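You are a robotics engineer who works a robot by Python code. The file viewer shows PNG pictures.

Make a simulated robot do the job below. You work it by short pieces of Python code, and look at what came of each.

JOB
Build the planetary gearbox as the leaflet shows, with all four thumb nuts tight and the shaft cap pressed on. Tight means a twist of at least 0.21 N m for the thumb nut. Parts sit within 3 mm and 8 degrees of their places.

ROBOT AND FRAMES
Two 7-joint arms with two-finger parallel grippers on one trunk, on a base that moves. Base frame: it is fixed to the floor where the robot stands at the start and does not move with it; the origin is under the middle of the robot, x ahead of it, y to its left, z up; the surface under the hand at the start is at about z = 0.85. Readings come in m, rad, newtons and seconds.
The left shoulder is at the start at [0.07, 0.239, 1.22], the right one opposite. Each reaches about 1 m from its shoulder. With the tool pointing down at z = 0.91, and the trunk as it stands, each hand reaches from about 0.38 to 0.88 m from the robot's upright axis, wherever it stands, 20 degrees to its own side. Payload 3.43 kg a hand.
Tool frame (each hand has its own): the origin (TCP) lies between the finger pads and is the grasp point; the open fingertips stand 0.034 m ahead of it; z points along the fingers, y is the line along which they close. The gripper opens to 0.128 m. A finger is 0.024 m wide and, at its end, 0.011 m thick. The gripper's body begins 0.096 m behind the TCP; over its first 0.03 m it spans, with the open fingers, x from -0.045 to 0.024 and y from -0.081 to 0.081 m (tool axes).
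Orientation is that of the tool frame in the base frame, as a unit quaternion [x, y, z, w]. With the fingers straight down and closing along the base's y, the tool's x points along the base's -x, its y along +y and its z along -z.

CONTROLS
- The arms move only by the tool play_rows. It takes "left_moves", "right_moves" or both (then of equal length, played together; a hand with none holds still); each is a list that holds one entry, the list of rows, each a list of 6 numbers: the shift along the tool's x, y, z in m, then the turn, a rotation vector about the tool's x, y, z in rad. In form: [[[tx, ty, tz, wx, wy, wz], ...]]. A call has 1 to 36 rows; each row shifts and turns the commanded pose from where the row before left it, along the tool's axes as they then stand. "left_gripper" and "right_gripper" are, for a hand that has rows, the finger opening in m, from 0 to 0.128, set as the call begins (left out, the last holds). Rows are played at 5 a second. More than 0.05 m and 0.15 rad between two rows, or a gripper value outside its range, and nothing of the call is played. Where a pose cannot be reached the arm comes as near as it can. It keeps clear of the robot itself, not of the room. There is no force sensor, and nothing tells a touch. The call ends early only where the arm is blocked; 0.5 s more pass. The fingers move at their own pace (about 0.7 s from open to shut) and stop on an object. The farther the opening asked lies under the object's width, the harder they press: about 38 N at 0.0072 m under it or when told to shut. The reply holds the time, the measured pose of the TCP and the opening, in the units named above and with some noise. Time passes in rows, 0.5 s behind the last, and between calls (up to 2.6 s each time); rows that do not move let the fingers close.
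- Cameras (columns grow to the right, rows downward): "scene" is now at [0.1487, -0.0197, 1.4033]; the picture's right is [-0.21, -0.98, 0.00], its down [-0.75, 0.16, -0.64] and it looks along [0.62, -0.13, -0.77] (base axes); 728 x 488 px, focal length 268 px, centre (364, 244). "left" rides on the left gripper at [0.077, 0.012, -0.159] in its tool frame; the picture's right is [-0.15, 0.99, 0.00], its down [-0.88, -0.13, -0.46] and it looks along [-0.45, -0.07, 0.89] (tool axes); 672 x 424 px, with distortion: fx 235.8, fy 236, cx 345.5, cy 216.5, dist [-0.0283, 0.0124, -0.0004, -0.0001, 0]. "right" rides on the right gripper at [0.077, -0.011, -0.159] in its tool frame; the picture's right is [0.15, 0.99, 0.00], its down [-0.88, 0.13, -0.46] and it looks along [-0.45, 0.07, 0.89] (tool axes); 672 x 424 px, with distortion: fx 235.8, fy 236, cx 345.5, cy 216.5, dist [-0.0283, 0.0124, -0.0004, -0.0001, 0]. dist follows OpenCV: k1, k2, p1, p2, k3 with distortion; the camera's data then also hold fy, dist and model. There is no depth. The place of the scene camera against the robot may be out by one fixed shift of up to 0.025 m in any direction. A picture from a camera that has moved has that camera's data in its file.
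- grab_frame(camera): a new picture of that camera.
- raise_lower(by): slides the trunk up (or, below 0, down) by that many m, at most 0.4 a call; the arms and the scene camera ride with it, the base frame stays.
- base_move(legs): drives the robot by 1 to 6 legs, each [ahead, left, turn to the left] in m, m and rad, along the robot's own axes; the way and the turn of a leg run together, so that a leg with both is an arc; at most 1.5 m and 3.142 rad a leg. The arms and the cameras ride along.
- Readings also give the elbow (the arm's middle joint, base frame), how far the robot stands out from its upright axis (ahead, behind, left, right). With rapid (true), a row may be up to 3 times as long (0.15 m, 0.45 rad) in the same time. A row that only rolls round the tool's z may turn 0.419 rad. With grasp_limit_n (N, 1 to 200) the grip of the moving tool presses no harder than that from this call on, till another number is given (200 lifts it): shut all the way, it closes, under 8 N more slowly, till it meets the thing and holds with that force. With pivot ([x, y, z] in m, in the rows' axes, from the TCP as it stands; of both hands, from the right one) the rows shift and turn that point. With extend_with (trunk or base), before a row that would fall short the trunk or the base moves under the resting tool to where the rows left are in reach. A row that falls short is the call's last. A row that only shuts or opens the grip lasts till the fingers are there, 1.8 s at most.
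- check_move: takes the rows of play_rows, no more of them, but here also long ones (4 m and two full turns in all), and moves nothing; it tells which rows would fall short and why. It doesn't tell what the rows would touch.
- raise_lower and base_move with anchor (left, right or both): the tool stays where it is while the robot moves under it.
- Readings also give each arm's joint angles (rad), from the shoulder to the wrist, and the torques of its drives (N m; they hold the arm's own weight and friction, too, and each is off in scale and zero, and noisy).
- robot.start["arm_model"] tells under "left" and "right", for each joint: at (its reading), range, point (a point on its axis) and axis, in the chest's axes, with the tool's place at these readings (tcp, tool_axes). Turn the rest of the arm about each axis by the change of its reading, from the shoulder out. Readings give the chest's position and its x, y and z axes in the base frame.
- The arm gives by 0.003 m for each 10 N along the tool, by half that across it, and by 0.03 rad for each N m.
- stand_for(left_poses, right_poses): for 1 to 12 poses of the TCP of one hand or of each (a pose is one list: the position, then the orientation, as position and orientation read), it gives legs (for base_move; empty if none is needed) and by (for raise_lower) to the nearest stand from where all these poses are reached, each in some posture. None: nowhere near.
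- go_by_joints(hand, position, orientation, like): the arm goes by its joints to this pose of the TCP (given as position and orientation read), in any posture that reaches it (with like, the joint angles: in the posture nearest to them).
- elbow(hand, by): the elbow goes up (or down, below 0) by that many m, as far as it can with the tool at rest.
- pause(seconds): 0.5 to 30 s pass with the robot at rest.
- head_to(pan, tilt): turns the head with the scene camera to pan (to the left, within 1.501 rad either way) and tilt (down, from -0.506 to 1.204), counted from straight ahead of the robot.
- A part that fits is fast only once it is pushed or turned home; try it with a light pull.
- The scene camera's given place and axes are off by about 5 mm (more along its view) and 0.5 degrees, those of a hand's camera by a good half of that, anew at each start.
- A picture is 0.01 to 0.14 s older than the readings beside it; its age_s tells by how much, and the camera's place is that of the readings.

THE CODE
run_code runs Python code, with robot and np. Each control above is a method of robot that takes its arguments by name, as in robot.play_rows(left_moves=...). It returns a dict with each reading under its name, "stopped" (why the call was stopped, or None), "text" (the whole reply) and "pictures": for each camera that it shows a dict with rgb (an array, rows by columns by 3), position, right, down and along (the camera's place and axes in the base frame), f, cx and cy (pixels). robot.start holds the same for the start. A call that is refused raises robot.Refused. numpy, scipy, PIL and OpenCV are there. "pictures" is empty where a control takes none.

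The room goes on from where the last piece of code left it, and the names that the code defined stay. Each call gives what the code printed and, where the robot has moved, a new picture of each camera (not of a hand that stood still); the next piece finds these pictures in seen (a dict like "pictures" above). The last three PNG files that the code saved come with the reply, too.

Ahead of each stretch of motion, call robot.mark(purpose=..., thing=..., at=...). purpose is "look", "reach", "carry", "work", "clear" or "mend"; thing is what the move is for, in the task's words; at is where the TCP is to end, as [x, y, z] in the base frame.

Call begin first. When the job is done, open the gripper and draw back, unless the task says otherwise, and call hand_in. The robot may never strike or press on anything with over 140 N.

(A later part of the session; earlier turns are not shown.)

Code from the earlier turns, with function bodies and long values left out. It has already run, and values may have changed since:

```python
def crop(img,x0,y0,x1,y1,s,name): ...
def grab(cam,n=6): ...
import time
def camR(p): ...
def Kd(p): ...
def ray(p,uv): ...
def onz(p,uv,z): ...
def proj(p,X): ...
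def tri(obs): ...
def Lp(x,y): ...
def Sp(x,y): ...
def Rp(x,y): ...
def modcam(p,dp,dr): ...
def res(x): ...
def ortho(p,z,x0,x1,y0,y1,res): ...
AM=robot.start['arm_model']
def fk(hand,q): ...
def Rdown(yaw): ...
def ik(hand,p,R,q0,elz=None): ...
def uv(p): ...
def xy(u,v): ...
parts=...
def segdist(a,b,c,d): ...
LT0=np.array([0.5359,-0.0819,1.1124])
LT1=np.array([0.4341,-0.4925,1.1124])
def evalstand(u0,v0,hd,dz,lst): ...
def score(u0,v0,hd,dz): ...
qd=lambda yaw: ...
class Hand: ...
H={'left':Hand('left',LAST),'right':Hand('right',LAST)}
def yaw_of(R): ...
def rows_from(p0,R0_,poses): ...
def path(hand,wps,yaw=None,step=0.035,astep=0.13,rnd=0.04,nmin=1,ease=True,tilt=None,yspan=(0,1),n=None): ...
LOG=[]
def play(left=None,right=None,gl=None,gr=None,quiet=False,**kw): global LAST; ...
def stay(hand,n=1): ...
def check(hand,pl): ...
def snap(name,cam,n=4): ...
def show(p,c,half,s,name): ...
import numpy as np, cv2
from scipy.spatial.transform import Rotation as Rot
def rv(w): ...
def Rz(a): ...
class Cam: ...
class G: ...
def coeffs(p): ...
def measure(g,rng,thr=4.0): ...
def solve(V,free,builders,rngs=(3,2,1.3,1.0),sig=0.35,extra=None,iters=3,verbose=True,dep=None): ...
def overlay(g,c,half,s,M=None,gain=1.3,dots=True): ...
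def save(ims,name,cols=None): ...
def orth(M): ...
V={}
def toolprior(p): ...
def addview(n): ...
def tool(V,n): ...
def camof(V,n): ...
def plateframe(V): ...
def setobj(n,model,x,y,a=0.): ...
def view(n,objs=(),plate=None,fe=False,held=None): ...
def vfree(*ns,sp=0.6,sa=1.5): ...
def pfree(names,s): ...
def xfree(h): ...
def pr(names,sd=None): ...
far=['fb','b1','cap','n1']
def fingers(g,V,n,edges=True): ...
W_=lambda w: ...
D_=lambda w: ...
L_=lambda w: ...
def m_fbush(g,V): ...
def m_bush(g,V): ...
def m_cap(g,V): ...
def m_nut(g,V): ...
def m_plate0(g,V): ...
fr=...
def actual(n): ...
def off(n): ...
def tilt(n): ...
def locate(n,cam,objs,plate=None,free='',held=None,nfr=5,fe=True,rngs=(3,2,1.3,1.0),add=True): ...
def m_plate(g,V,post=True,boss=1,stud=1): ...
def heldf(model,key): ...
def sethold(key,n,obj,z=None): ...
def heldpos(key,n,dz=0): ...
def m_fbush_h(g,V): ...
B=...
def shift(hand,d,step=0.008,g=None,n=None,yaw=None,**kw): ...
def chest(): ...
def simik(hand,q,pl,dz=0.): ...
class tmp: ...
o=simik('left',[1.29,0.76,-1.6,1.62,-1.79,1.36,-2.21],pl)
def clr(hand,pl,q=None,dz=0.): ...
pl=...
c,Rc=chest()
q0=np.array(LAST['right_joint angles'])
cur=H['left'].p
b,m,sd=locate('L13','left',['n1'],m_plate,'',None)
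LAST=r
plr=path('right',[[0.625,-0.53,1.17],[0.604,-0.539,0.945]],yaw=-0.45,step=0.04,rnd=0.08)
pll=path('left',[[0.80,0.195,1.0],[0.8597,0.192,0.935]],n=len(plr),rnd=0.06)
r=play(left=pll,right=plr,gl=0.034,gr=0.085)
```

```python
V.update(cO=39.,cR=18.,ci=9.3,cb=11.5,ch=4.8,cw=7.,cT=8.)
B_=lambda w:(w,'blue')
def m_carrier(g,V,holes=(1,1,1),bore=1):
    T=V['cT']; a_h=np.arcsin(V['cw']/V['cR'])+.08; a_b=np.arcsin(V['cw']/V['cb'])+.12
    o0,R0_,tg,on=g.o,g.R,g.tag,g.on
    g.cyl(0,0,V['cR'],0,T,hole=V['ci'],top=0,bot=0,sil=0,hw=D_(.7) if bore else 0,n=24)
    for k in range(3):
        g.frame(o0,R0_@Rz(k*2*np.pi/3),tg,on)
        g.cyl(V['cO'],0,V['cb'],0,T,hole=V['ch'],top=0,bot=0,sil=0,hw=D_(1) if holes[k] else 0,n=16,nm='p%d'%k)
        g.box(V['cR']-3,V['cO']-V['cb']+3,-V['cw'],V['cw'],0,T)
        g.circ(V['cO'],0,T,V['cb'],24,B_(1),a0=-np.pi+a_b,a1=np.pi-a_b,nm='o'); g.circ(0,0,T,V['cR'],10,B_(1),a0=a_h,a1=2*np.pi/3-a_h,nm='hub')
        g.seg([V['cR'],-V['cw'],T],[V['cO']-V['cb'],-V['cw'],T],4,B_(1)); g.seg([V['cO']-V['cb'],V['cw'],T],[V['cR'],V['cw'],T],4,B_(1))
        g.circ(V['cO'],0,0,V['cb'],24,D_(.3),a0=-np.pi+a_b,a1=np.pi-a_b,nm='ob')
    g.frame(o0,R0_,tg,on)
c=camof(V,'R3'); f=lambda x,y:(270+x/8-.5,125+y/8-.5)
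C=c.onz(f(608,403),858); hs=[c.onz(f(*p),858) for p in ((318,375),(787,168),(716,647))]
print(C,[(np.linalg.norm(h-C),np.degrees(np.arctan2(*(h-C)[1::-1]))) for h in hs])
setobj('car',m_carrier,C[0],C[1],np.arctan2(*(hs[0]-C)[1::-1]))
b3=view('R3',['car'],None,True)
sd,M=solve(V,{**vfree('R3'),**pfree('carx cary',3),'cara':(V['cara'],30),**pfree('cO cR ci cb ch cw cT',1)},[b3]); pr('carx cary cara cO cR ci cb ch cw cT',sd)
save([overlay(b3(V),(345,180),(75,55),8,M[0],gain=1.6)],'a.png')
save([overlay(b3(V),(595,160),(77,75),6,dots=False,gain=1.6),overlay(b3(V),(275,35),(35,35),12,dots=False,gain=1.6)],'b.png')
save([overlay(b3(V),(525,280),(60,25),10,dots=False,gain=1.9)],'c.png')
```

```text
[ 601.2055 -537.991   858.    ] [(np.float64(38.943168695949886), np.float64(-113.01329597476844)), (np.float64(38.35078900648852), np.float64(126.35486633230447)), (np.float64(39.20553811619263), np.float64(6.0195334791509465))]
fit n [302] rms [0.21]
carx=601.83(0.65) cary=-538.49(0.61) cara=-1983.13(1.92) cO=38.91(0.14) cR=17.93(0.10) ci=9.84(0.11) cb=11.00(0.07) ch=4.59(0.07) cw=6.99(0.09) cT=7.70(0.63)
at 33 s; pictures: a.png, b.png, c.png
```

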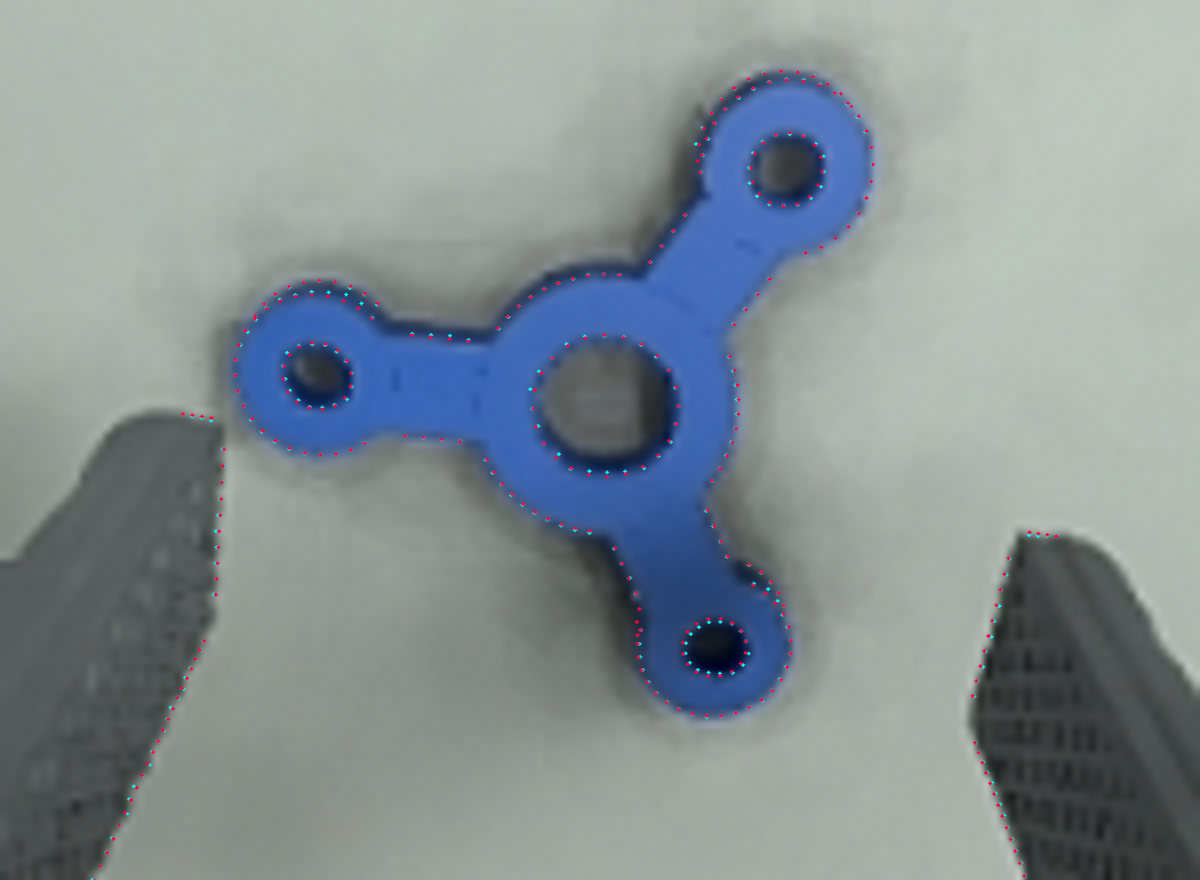

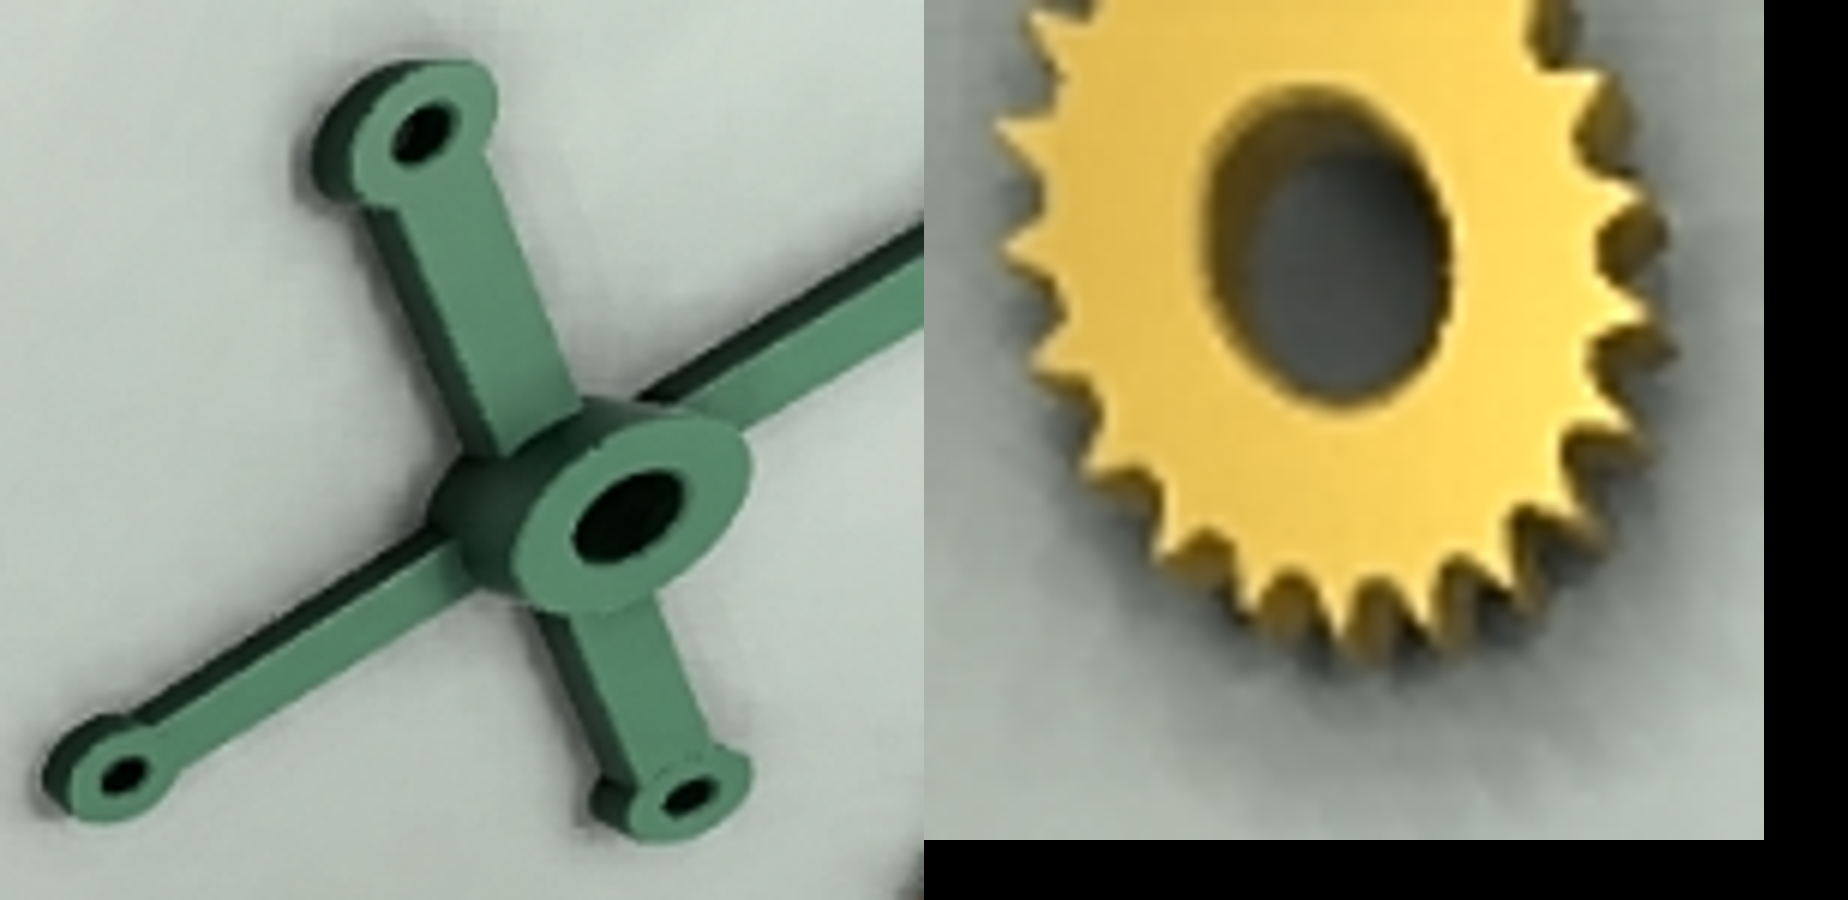

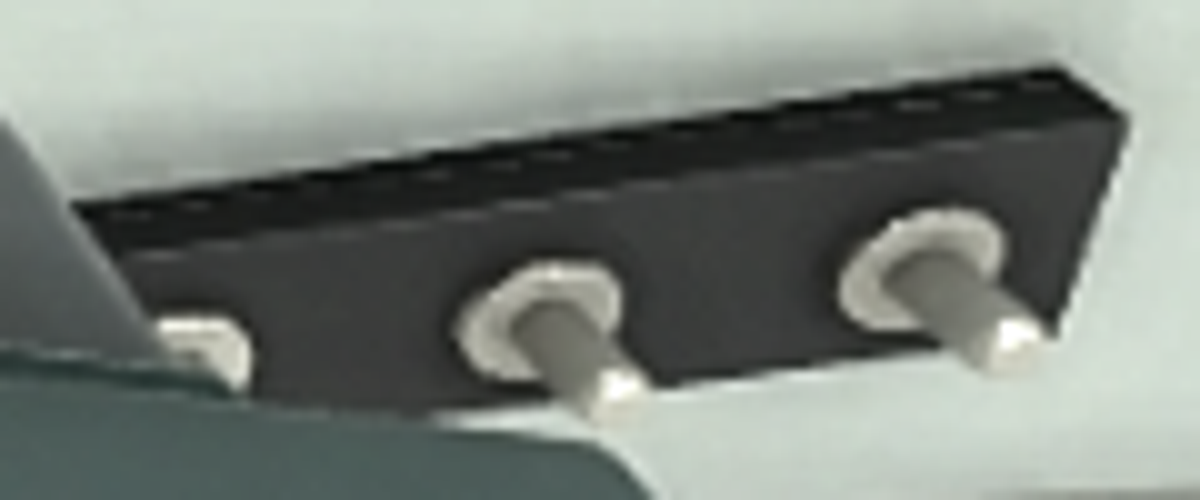

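```python
V.update(gR=15.,gH=24.,gi=7.,gb=10.,gh=4.5,gw=6.,gT=8.)
G_=lambda w:(w,'green')
def m_bridge(g,V,col=True):
    T=V['gT']; o0,R0_,tg,on=g.o,g.R,g.tag,g.on; O=V['Sd']*np.sqrt(2); a_b=np.arcsin(V['gw']/V['gb'])+.15
    g.cyl(0,0,V['gR'],0,V['gH'],hole=V['gi'],top=.5,bot=0,sil=0,hw=D_(1),n=24,nm='hub')
    for k in range(4):
        g.frame(o0,R0_@Rz(k*np.pi/2),tg,on)
        g.cyl(O,0,V['gb'],0,T,hole=V['gh'],top=0,bot=0,sil=0,hw=D_(1),n=16,nm='p%d'%k)
        g.box(V['gR']-3,O-V['gb']+3,-V['gw'],V['gw'],0,T)
        w=G_(.6) if col else .6
        g.circ(O,0,T,V['gb'],18,w,a0=-np.pi+a_b,a1=np.pi-a_b,nm='o')
        g.seg([V['gR'],-V['gw'],T],[O-V['gb'],-V['gw'],T],8,w); g.seg([O-V['gb'],V['gw'],T],[V['gR'],V['gw'],T],8,w)
    g.frame(o0,R0_,tg,on)
f=lambda x,y:(518+x/6-.5,85+y/6-.5)
hs=np.array([c.onz(f(*p),858) for p in ((423,133),(124,775),(688,797))]); C=(hs[0]+hs[2])/2; print(hs,C,np.linalg.norm(hs-C,axis=1))
for z in (870,874,878): print(c.onz(f(630,517),z))
setobj('br',m_bridge,C[0],C[1],np.arctan2(*(hs[2]-C)[1::-1]))
b3=view('R3',['car','br'],None,True)
sd,M=solve(V,{**pfree('brx bry',3),'bra':(V['bra'],30),**pfree('gR gH gi gb gh gw gT',2)},[b3],rngs=(4,3,2,1.3)); pr('brx bry bra gR gH gi gb gh gw gT',sd)
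BA={'L0':view('L0',far+['br'],m_plate,True),'L2':view('L2',far+['br'],m_plate,True),'L3':B[0],'L4':B[7],'L5':B[8],'L8':view('L8',['n1','br'],m_plate),'L9':view('L9',['n1'],m_plate),'L11':view('L11',['n1'],m_plate),
 'L13':view('L13',['n1','br'],m_plate,True),'L14':view('L14',['b1','b2','cap','n2'],None,True),'L6':B[9],
 'R0':view('R0',['n1','car'],m_plate,True),'R2':view('R2',['n1','cap','fb','n2','car','br'],m_plate,True),'R3':b3}
for n in ('L8','L9','L11'): BA[n]=view(n,['n1'],lambda g,V:m_plate(g,V,post=False))
GP={k:v for k,v in fr.items() if k[0] not in 'LR' and not k.startswith('hfb')}
GP.update({**pfree('carx cary brx bry',3),'bra':(V['bra'],30),'cara':(V['cara'],30),**pfree('gR gH gi gb gh gw gT cR ci cb ch cw cT',1),'cO':(39,.05),'tz':(850,1.5),'Pt':(15,2)})
def bundle(names=None,rngs=(2,1.3,1.0),fixed=()):
    names=names or list(BA); t=time.time()
    sd,M=solve(V,{**{k:v for k,v in GP.items() if k not in fixed},**vfree(*names)},[BA[n] for n in names],rngs=rngs); print('%.0f s'%(time.time()-t)); return sd,dict(zip(names,M))
sd,M=bundle(rngs=(2.5,1.5,1.2))
pr([k for k in GP],sd)
print(off('R3')*1e3,tilt('R3'))
save([overlay(b3(V),(480,160),(190,75),3.5,M['R3'],gain=1.5)],'a.png')
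```

```text
[[ 605.4874 -295.3872  858.    ]
 [ 713.6276 -334.0342  858.    ]
 [ 752.5235 -226.0304  858.    ]] [ 679.0055 -260.7088  858.    ] [81.2865 81.0882 81.2865]
[ 677.7962 -262.7638  870.    ]
[ 675.2376 -267.1029  874.    ]
[ 672.6789 -271.442   878.    ]
fit n [481] rms [0.25]
brx=680.65(0.15) bry=-258.07(0.24) bra=442.99(0.71) gR=12.82(0.21) gH=20.35(0.24) gi=12.52(0.16) gb=10.77(0.08) gh=4.28(0.06) gw=6.69(0.08) gT=5.84(0.24)
fit n [876, 890, 424, 418, 367, 271, 265, 250, 585, 324, 345, 658, 1070, 477] rms [0.35, 0.34, 0.31, 0.36, 0.34, 0.31, 0.29, 0.31, 0.32, 0.33, 0.38, 0.34, 0.32, 0.24]
13 s
Xlx=0.20(0.17) Xly=-0.14(0.12) Xlz=2.95(0.25) Xla=0.01(0.51) Xlb=-2.94(0.68) Xlc=-0.44(0.56) Xrx=1.62(0.22) Xry=-0.64(0.19) Xrz=0.59(0.23) Xra=0.31(0.78) Xrb=-2.40(1.04) Xrc=0.69(0.75) fbx=841.13(0.28) fby=287.80(0.22) b1x=857.91(0.27) b1y=191.37(0.20) b2x=902.73(0.31) b2y=87.66(0.26) capx=781.23(0.23) capy=190.62(0.19) n2x=898.63(0.32) n2y=13.54(0.28) n1x=628.15(0.24) n1y=358.03(0.22) fbR=15.80(0.04) fbH=1.72(0.45) fbr=8.22(0.06) fbh=13.70(0.24) fbi=5.96(0.03) buR=7.80(0.03) buH=12.09(0.10) bui=5.05(0.03) capR=9.89(0.03) capr=6.58(0.06) capH=11.52(0.15) nutR=13.25(0.03) nutH=13.24(0.17) nuti=3.96(0.03) Ps=89.87(0.06) Pt=15.37(0.24) Sd=58.03(0.04) Br=10.33(0.03) Bh=14.94(0.18) Sr=2.95(0.02) Sh=57.37(0.17) Cr=4.84(0.07) Ch=25.12(0.25) Px=538.98(0.21) Py=216.10(0.19) Pa=1032.73(0.58) tz=849.92(0.34) fd=0.34(0.05) fd2=0.45(0.09) fd3=0.53(0.08) fw2=11.92(0.23) fw=11.74(0.10) fbnx=789.15(0.26) fbny=338.14(0.22) Pc=1.31(0.18) carx=602.06(0.38) cary=-539.03(0.40) brx=680.63(0.30) bry=-258.67(0.29) bra=443.35(0.77) cara=-1982.89(1.12) gR=12.16(0.17) gH=20.95(0.28) gi=12.07(0.13) gb=10.78(0.06) gh=4.20(0.04) gw=6.75(0.06) gT=6.01(0.27) cR=18.02(0.06) ci=9.63(0.09) cb=10.98(0.05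) ch=4.36(0.05) cw=7.04(0.07) cT=7.69(0.28) cO=38.99(0.04)
[ 0.445  -0.486   0.9525] [3.2485 1.7949 3.9141]
at 33 s; pictures: a.png
```

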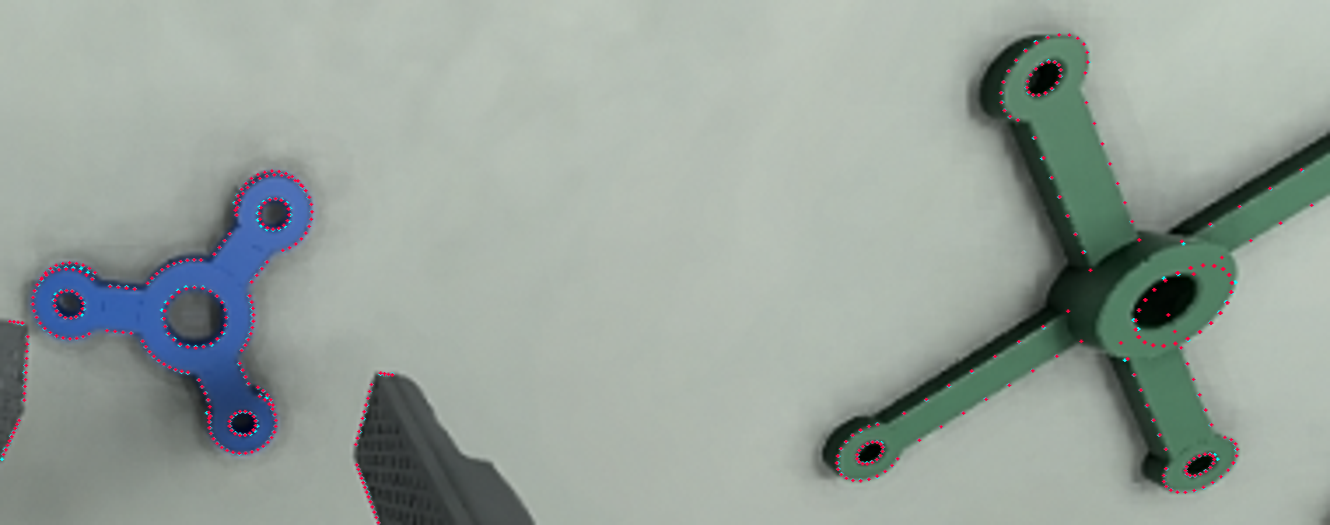

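```python
V.update(gH=18.,gR=16.,gi=7.5); GP.update(gH=(18,1),gR=(16,.7),gi=(7.5,.5))
solve(V,{k:GP[k] for k in ('gH','gR','gi')},[b3],rngs=(2,1.5,1)); pr('gH gR gi')
def goto(hand,n,tgt,yaw=None,via=(),step=0.02,g=None,rnd=0.02,**kw):
    """bring the true TCP (as fitted in view n) to tgt [mm]"""
    o=off(n); y=None if yaw is None else yaw-tilt(n)[2]*1e-3
    pl=path(hand,[np.array(w,float)*1e-3-o for w in list(via)+[tgt]],yaw=y,step=step,rnd=rnd,yspan=kw.pop('yspan',(0,1)))
    return play(**{hand:pl,'g'+hand[0]:g},**kw)
a=V['cara']*1e-3; gp=np.array([V['carx']+16*np.cos(a),V['cary']+16*np.sin(a)])
r=goto('right','R3',[*gp,885.5],yaw=a+np.pi/2,via=[[*gp,915]],step=0.014,yspan=(0,.6))
b,m,sd=locate('R4','right',['car','br'])
o,R=actual('R4'); print((np.array([V['carx'],V['cary'],V['tz']])-o)@R, yaw_of(R)-(a+np.pi/2))
save([overlay(b(V),(345,195),(75,55),7,m,gain=1.6)],'a.png')
```

```text
fit n [505] rms [0.21]
gH=16.05 gR=17.77 gi=8.24
r t34.4 cmd [ 0.5952 -0.5532  0.8845] yaw -0.416 err [-0.6  2.2  0.4] [-2.  2. -3.] op 0.0852 q [ 1.53  1.39 -2.01  1.62 -1.61  1.09 -2.53] elb [ 0.29 -0.57  1.28] ch 1.300
fit n [348] rms [0.27]
R4 off [-2.11  0.4   0.98] tilt [-2.3  2.7 -2.5] at [ 593.1  -552.8   885.52]
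[-2.6438 16.3365 35.5462] -0.006372416381734913
at 34 s; pictures: scene, right, a.png
```

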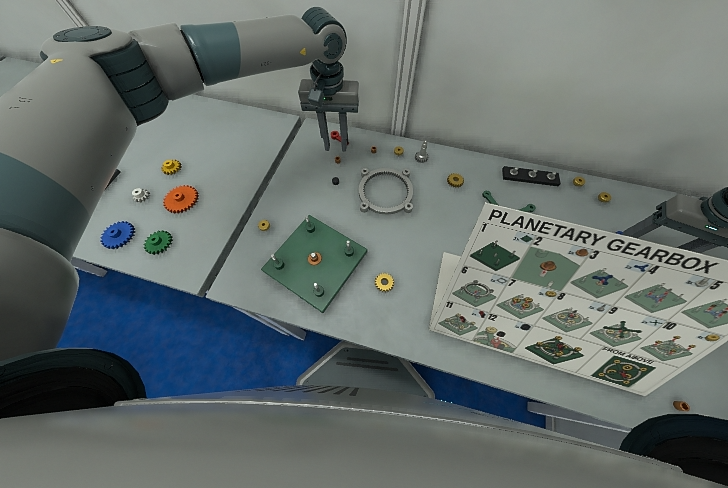

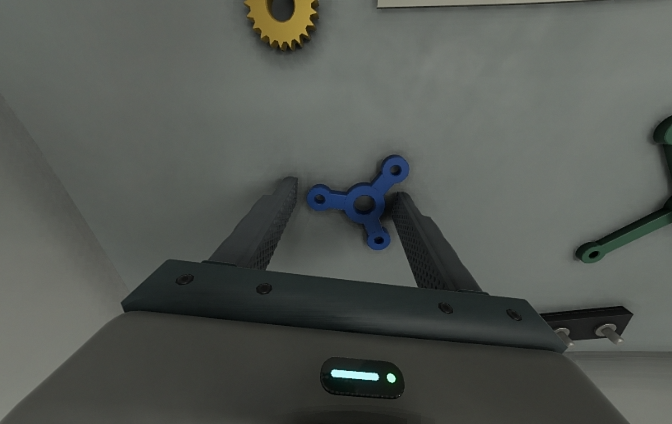

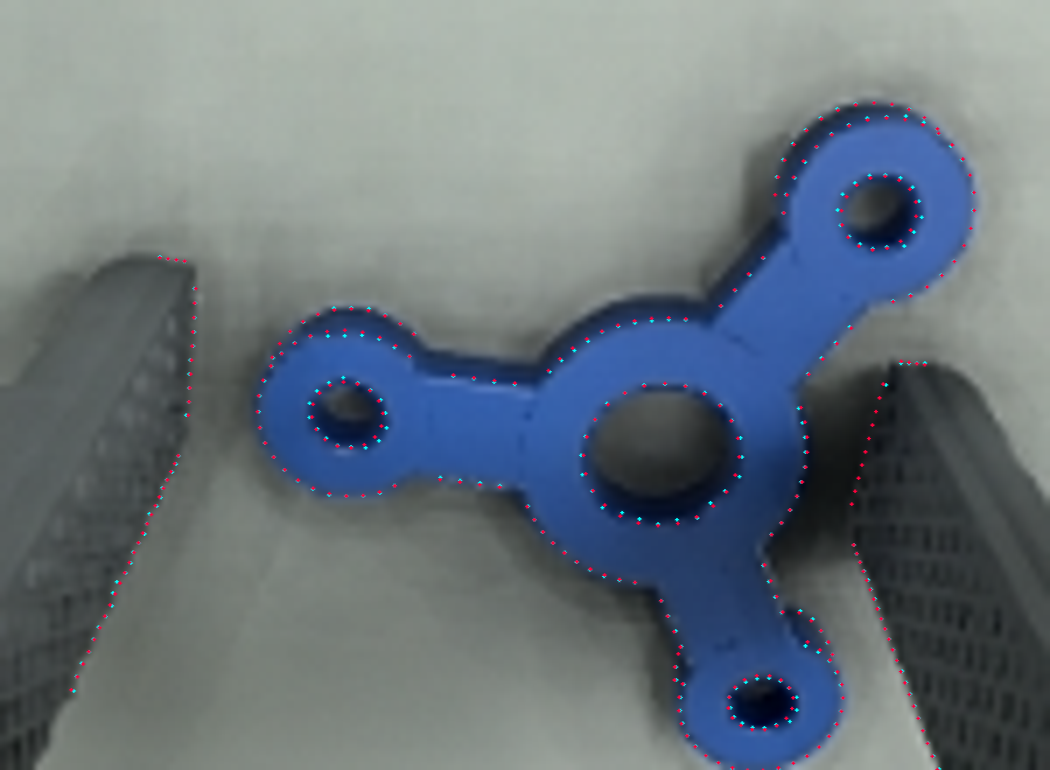

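```python
BA['R4']=b; sethold('hc','R4','car')
r=play(right=stay('right'),gr=0.0,grasp_limit_n=20)
if 0.064<r['right_opening']<0.071:
    robot.mark(purpose='carry',thing='carrier',at=[0.525,0.208,0.905])
    aA=V['Pa']*1e-3-np.pi/2-2*np.pi/3; yw=aA+np.pi/2
    tcp=np.array([V['Px'],V['Py']])-(Rdown(yw)@[V['hcx'],16,0])[:2]
    cur=H['right'].p
    pl=path('right',[cur+[0.01,0.005,0.11],[0.69,-0.25,1.0],[0.645,0.04,1.0],[*(tcp*1e-3),0.99],[*(tcp*1e-3),0.937]],yaw=yw,step=0.045,rnd=0.06,yspan=(0.35,0.9))
    clr('right',pl); check('right',pl)
    r=play(right=pl)
    hc=heldf(m_carrier,'hc')
    b,m,sd=locate('R5','right',['n1'],m_plate,{**pfree('hcx hcy',1),'hca':(V['hca'],20)},hc,fe=False); pr('hcx hcy hcz hca',sd)
    print(heldpos('hc','R5'),V['Px'],V['Py'])
    save([overlay(b(V),(345,170),(150,130),4,m)],'a.png')
```

```text
hc [-2.6438 16.3365 35.5462]
r t36.0 cmd [ 0.5952 -0.5532  0.8845] yaw -0.416 err [-0.8  1.8  0.1] [ 3.  5. -3.] op 0.0668 q [ 1.52  1.39 -2.01  1.61 -1.6   1.09 -2.54] elb [ 0.29 -0.57  1.28] ch 1.300
right rows 28 arm clr 0.111 hand clr 0.070 q [ 1.49 -0.11 -1.86  1.91 -1.75  1.34 -0.08] elb [ 0.63 -0.1   1.26] margin [1.27 0.3  0.57 0.49 1.12 0.63 0.46]
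every row is in reach
r t42.8 cmd [0.5237 0.2106 0.937 ] yaw -1.062 err [0.8 1.7 0.1] [ 1.  2. -2.] op 0.0668 q [ 1.52 -0.11 -1.87  1.94 -1.74  1.32 -0.05] elb [ 0.63 -0.1   1.26] ch 1.296
fit n [447] rms [0.35]
R5 off [-0.47  1.66  0.38] tilt [ 0.3  0.2 -0.3] at [523.25 212.27 937.38]
hcx=-2.78(0.05) hcy=16.09(0.05) hcz=35.55 hca=-1563.61(1.31)
[538.646  217.6941 901.8355] 538.9752217377234 216.10171546610835
at 43 s; pictures: scene, right, a.png
```

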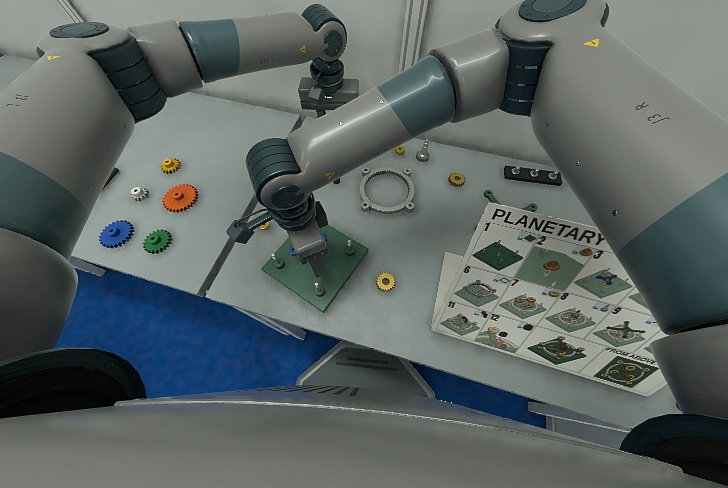

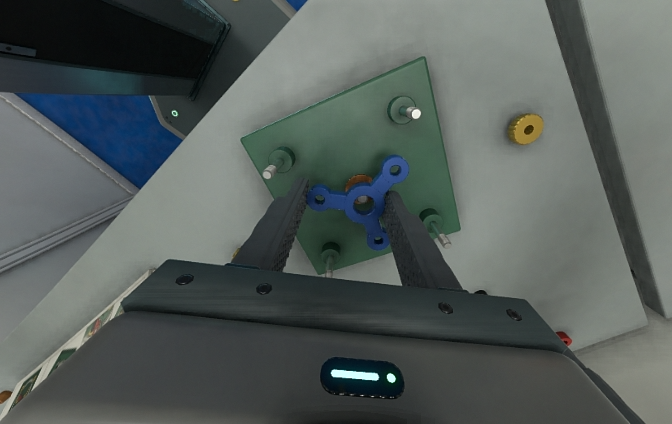

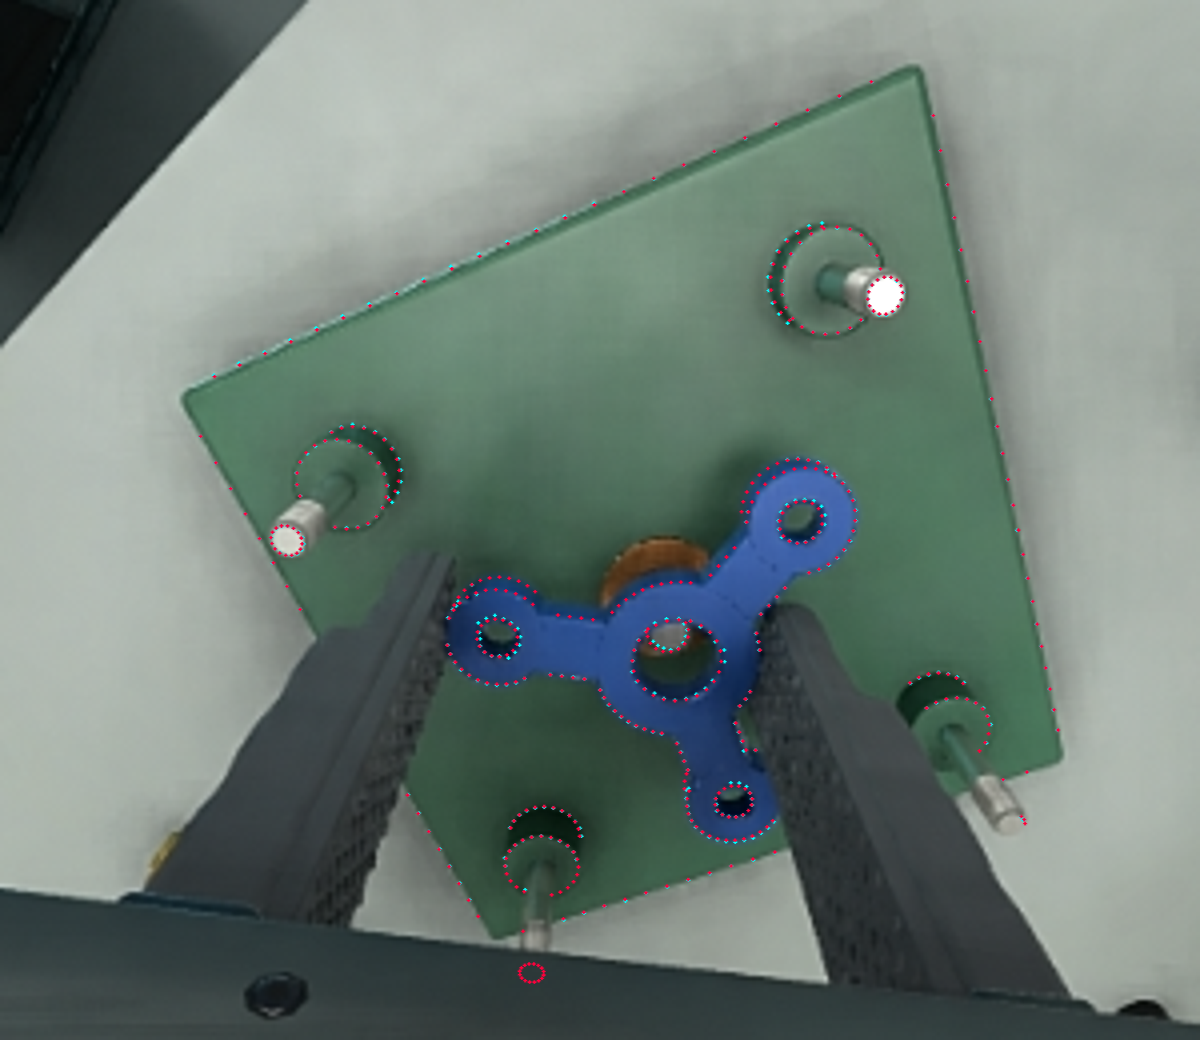

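```python
BA['R5']=b; GP.update({**pfree('hcx hcy',1),'hca':(V['hca'],20),'hcz':(35.5,1)})
sd,M=bundle(rngs=(1.5,1.0))
pr('Xrx Xry Xrz Xra Xrb Xrc Px Py Pa tz Pt Ch Sh Bh Pc cT hcx hcy hcz',sd)
o,R=actual('R4'); print((np.array([V['carx'],V['cary'],V['tz']])-o)@R)
PT=lambda: V['tz']+V['Pt']
tg=np.array([V['Px'],V['Py'],883.5]); d=tg-heldpos('hc','R5'); print(d)
r=shift('right',d,step=0.008)
b,m,sd=locate('R6','right',['n1'],m_plate,{**pfree('hcx hcy',1),'hca':(V['hca'],20)},hc,fe=False); pr('hcx hcy hcz hca',sd)
print('err',tg-heldpos('hc','R6'))
save([overlay(b(V),(362,200),(45,35),8,m,gain=1.7),overlay(b(V),(362,200),(45,35),8,dots=False,gain=2.2)],'a.png')
```

```text
fit n [882, 902, 417, 413, 363, 267, 262, 246, 610, 318, 338, 640, 1100, 505, 348, 445] rms [0.31, 0.31, 0.28, 0.34, 0.31, 0.27, 0.26, 0.27, 0.27, 0.3, 0.32, 0.29, 0.3, 0.2, 0.25, 0.33]
14 s
Xrx=1.56(0.18) Xry=-0.73(0.15) Xrz=0.59(0.22) Xra=0.07(0.65) Xrb=-2.09(0.83) Xrc=0.31(0.64) Px=538.97(0.19) Py=215.99(0.17) Pa=1032.84(0.52) tz=849.80(0.31) Pt=15.68(0.22) Ch=24.98(0.24) Sh=57.35(0.16) Bh=14.97(0.16) Pc=1.32(0.17) cT=7.92(0.22) hcx=-2.41(0.17) hcy=15.93(0.07) hcz=34.94(0.36)
[-2.5842 16.3059 35.6526]
[  0.6084  -1.7824 -19.0098]
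r t44.0 cmd [0.5243 0.2088 0.918 ] yaw -1.062 err [0.3 1.3 1.4] [ 1.  2. -2.] op 0.0668 q [ 1.49 -0.11 -1.9   1.93 -1.77  1.31 -0.05] elb [ 0.63 -0.1   1.25] ch 1.296
fit n [461] rms [0.35]
R6 off [-0.62  1.54  1.75] tilt [ 0.6  0.8 -1. ] at [523.7  210.37 919.74]
hcx=-2.43(0.04) hcy=15.98(0.04) hcz=34.94 hca=-1563.99(1.21)
err [ 0.1492 -0.0433 -1.2958]
at 44 s; pictures: scene, right, a.png
```

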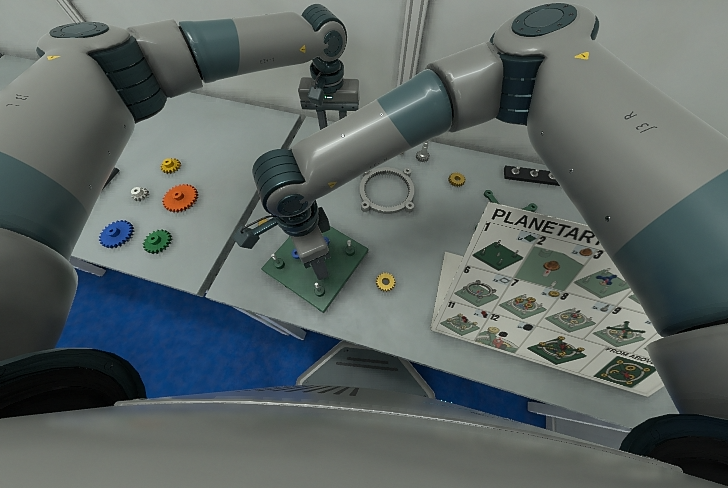

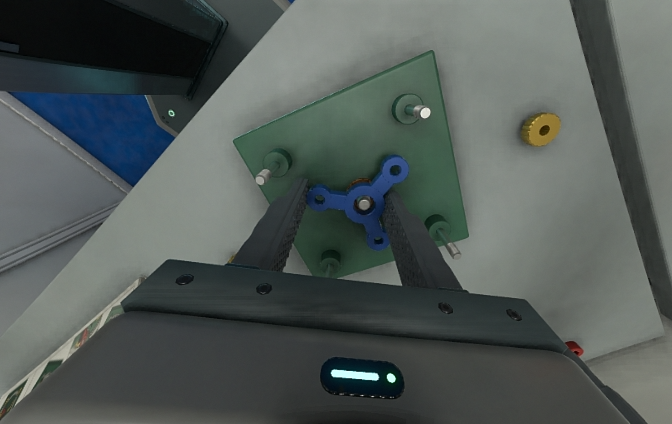

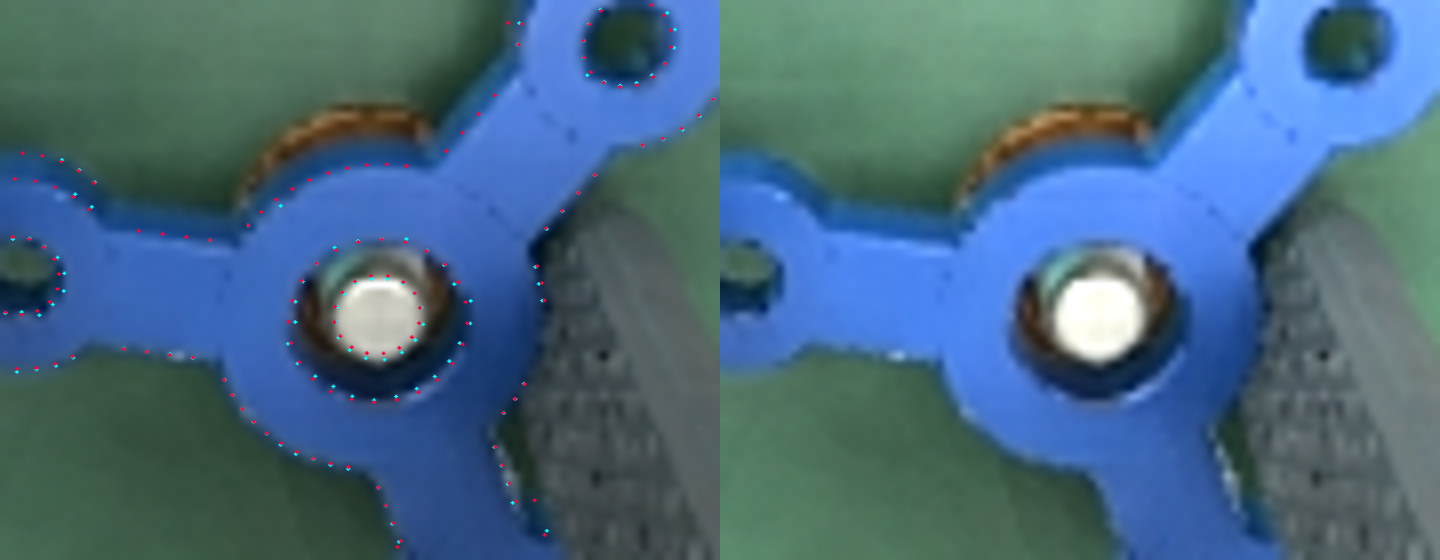

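```python
robot.mark(purpose='work',thing='carrier on the flanged bush',at=[0.524,0.21,0.903])
r=shift('right',[0.1,0,-17.5],step=0.004)
b,m,sd=locate('R7','right',['n1'],m_plate,{**pfree('hcx hcy',1),'hca':(V['hca'],20)},hc,fe=False); pr('hcx hcy hcz hca',sd)
print('pos',heldpos('hc','R7')-[V['Px'],V['Py'],PT()],r['right_joint torques'],LOG[-2][8])
save([overlay(b(V),(362,200),(45,35),8,m,gain=1.7),overlay(b(V),(362,200),(45,35),8,dots=False,gain=2.2)],'a.png')
```

```text
r t45.5 cmd [0.5244 0.2088 0.9005] yaw -1.062 err [-1.4  0.7  5.6] [ 3.  1. -2.] op 0.0668 q [ 1.47 -0.11 -1.92  1.91 -1.79  1.3  -0.06] elb [ 0.63 -0.1   1.24] ch 1.296
fit n [455] rms [0.33]
R7 off [-1.14  1.62  5.2 ] tilt [ 1.9  0.4 -0.5] at [523.28 210.45 905.69]
hcx=-2.47(0.04) hcy=16.00(0.04) hcz=34.94 hca=-1561.88(1.14)
pos [-0.5253  0.1524  5.2726] [18.86, -0.25, 9.35, 0.43, -0.06, -0.16, -0.46] [22.48, 0.02, 12.34, 0.99, 0.11, 0.03, -0.24]
at 45 s; pictures: scene, right, a.png
```

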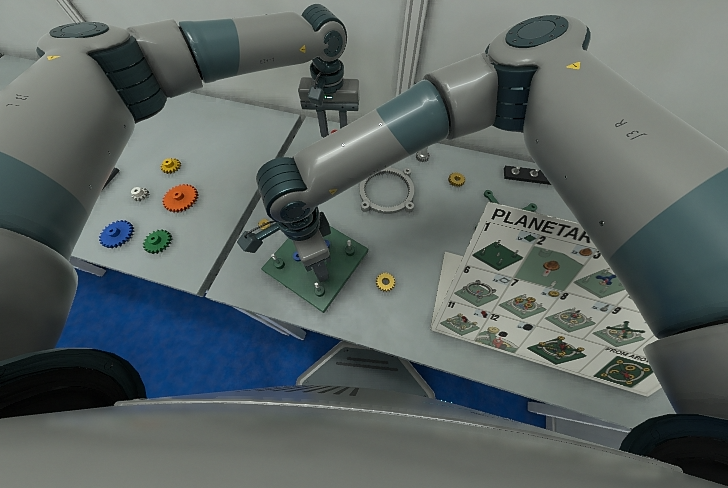

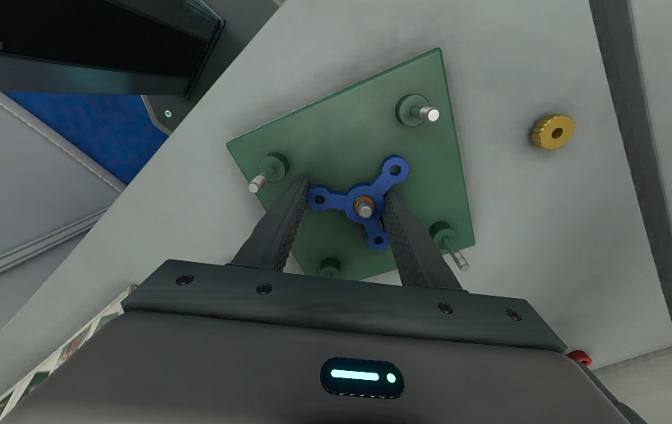

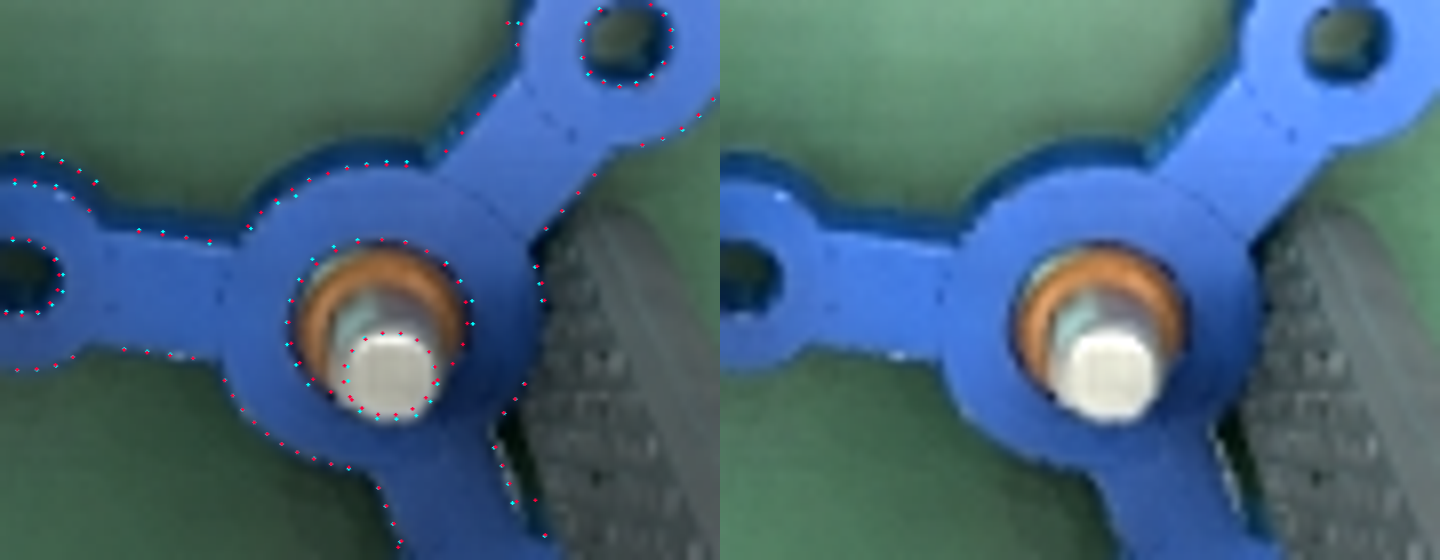

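```python
def raw(n,c,half,s,gain=1.5):
    return overlay(G(camof(V,n)),c,half,s,dots=False,gain=gain)
save([raw('R2',(400,275),(50,30),7),raw('L2',(265,268),(50,30),7),raw('L14',(235,280),(50,30),7),raw('R2',(275,218),(50,30),7),raw('L2',(120,226),(50,30),7),raw('L8',(55,368),(50,30),7)],'a.png',2)
```

```text
at 45 s; pictures: a.png
```

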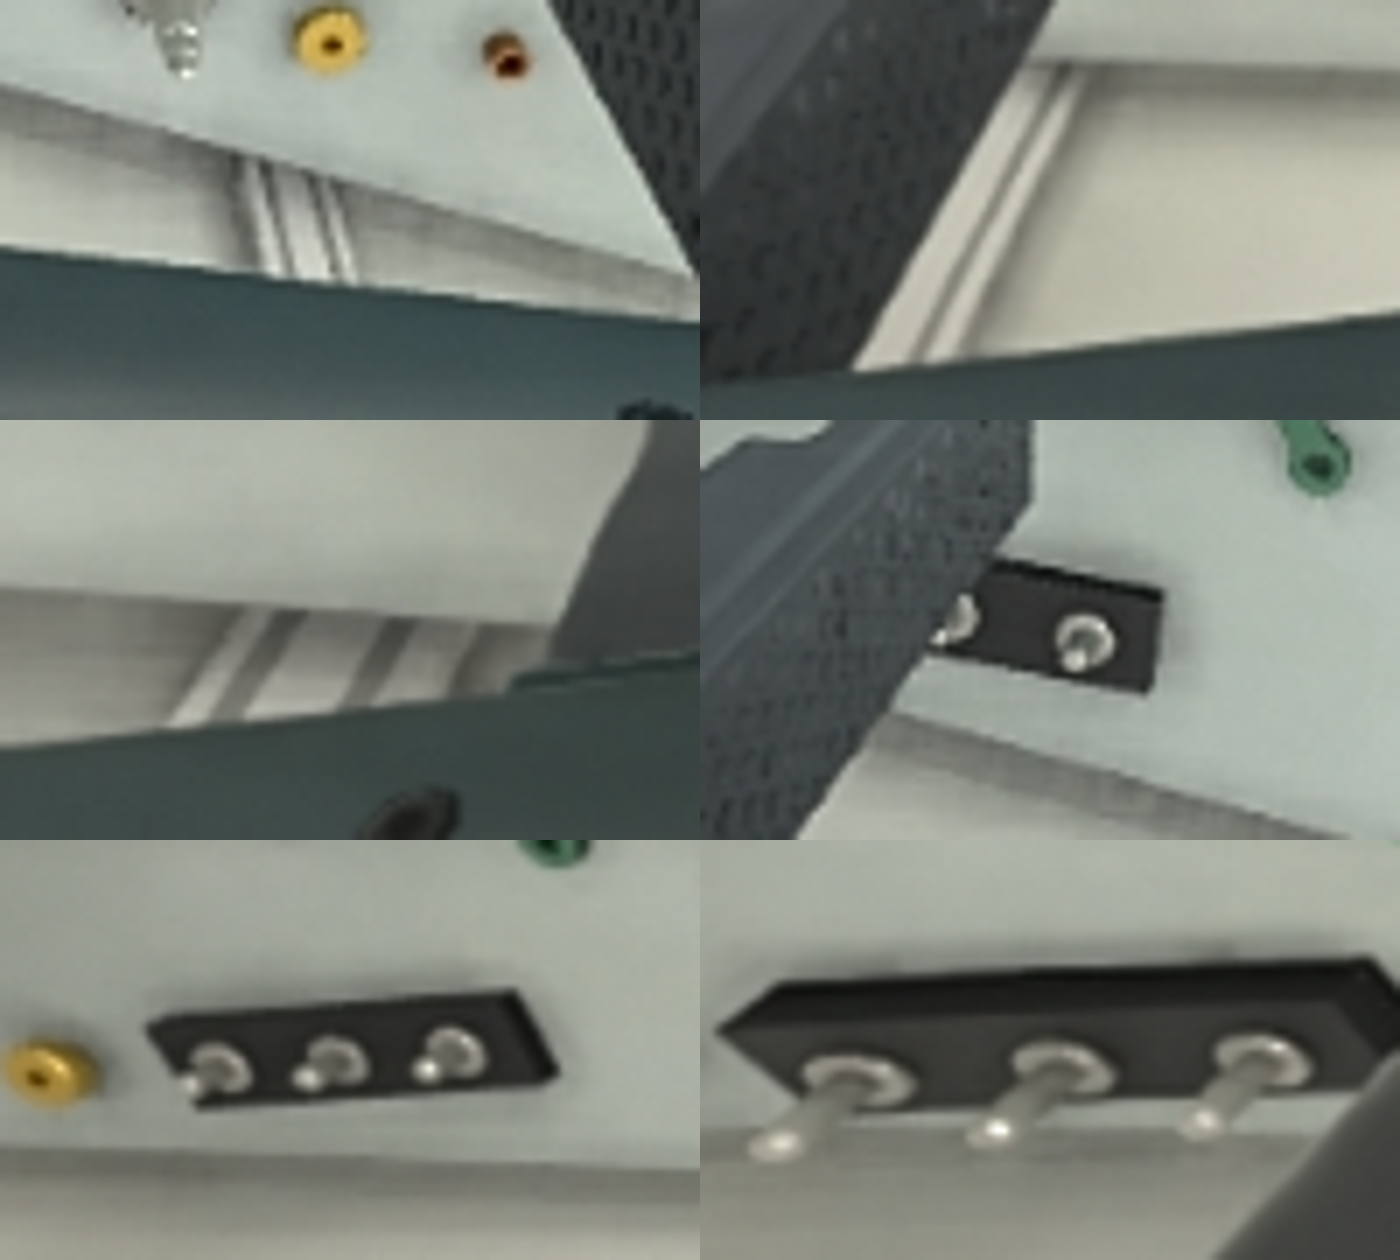

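```python
def tri2(obs):
    A=np.zeros((3,3));b=np.zeros(3)
    for n,u in obs:
        c=camof(V,n); v=c.ray(u)[0]; M=np.eye(3)-np.outer(v,v); A+=M;b+=M@c.o
    X=np.linalg.solve(A,b); return X,[np.round(camof(V,n).proj(X)[0]-u,1) for n,u in obs]
def px(c,half,s,x,y): return np.array([round(c[0])-half[0]+x/s-.5,round(c[1])-half[1]+y/s-.5])
hf=(50,30)
A=np.zeros((2,2));bb=np.zeros(2)
for n,u in [('R2',px((400,275),hf,7,330,240)),('L2',px((265,268),hf,7,290,220)),('L14',px((235,280),hf,7,385,235))]:
    c=camof(V,n); v=c.ray(u)[0][:2]; v/=np.linalg.norm(v); Mx=np.eye(2)-np.outer(v,v); A+=Mx; bb+=Mx@c.o[:2]
print('wall groove',uv(np.linalg.solve(A,bb)))
pc=tri2([('R2',px((275,218),hf,7,375,238)),('L2',px((120,226),hf,7,428,230)),('L8',px((55,368),hf,7,503,282)),('R3',px((525,280),(60,25),10,1015,345))])
pb=tri2([('R2',px((275,218),hf,7,238,217)),('L2',px((120,226),hf,7,308,238)),('L8',px((55,368),hf,7,293,291)),('R3',px((525,280),(60,25),10,618,395))])
pa=tri2([('L2',px((120,226),hf,7,190,244)),('L8',px((55,368),hf,7,78,305))])
cc=tri2([('R2',px((275,218),hf,7,385,222)),('L2',px((120,226),hf,7,457,213)),('L8',px((55,368),hf,7,563,220)),('R3',px((525,280),(60,25),10,925,272))])
for p in (pc,pb,pa,cc): print(p,uv(p[0]))
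```

```text
wall groove [949.8564 259.5229]
(array([ 827.9126, -305.9265,  877.8851]), [array([0.2, 0. ]), array([-0.2, -0. ]), array([ 0.2, -0.1]), array([-0.2,  0.1])]) [ 876.8017 -101.2379]
(array([ 822.1305, -355.2554,  878.0045]), [array([-0.1, -0.6]), array([-0.1,  0.1]), array([0.7, 0.1]), array([0.3, 0.5])]) [ 882.8616 -150.5334]
(array([ 814.5152, -402.4988,  878.8424]), [array([-0.2, -0. ]), array([ 0.5, -0.1])]) [ 886.6468 -198.2367]
(array([ 828.4318, -306.0924,  863.539 ]), [array([ 0.1, -0.2]), array([-0.2,  0. ]), array([0.3, 0.1]), array([-0.2,  0. ])]) [ 877.3454 -101.2761]
at 45 s; pictures: none, as the robot has not moved
```

```python
def release(hand,up,g,then,**kw):
    """ease off by up [mm] while the fingers open, then flow on along then (waypoints in m)"""
    h=H[hand]; pl=path(hand,[h.p+[0,0,up*1e-3]],n=2); pl+=[pl[-1]]
    with tmp2(hand,pl[-1]): pl2=path(hand,then,**kw)
    return pl+pl2
class tmp2(tmp):
    def __init__(s,hand,st): s.h=H[hand]; s.n=(st[0].copy(),st[1].copy(),st[2])
setobj('cs',m_carrier,V['Px'],V['Py'],V['hca']*1e-3+yaw_of(actual('R7')[1])); print(V['csa'],np.degrees(V['csa']*1e-3))
cur=H['right'].p.copy()
robot.mark(purpose='clear',thing='carrier',at=[0.524,0.21,0.97])
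pl=release('right',3.5,0.08,[cur+[0,0,0.07]],step=0.03)
r=play(right=pl,gr=0.08)
snap('R8','right',4); addview('R8')
robot.mark(purpose='reach',thing='planet pin',at=[0.828,-0.306,0.90])
pl=path('right',[cur+[0.005,-0.005,0.10],[0.66,0.03,1.01],[0.8279,-0.306,0.99],[0.8279,-0.306,0.932]],yaw=-0.2,step=0.045,rnd=0.06,yspan=(0.05,0.75))
clr('right',pl)
r=play(right=pl,gr=0.028)
snap('R9','right',6); addview('R9')
save([raw('R9',(300,190),(110,55),6)],'a.png'); save([raw('R8',(355,180),(70,55),8)],'b.png')
```

```text
-2624.0590568453536 -150.34750915031813
r t47.2 cmd [0.5244 0.2088 0.9705] yaw -1.062 err [-0.1 -0.2  1.5] [ 3.  1. -2.] op 0.0797 q [ 1.57 -0.1  -1.82  1.97 -1.68  1.34 -0.05] elb [ 0.63 -0.1   1.29] ch 1.298
right rows 20 arm clr 0.167 hand clr 0.096 q [ 1.53  0.74 -1.87  1.3  -1.51  1.25 -2.43] elb [ 0.53 -0.43  1.27] margin [1.31 0.33 0.7  0.5  1.22 0.65 0.57]
r t52.4 cmd [ 0.8279 -0.306   0.932 ] yaw -0.200 err [-0.8  0.3  0.5] [ 6. -3. -4.] op 0.0278 q [ 1.53  0.75 -1.85  1.33 -1.52  1.25 -2.42] elb [ 0.53 -0.44  1.27] ch 1.297
at 52 s; pictures: scene, right, a.png, b.png
```

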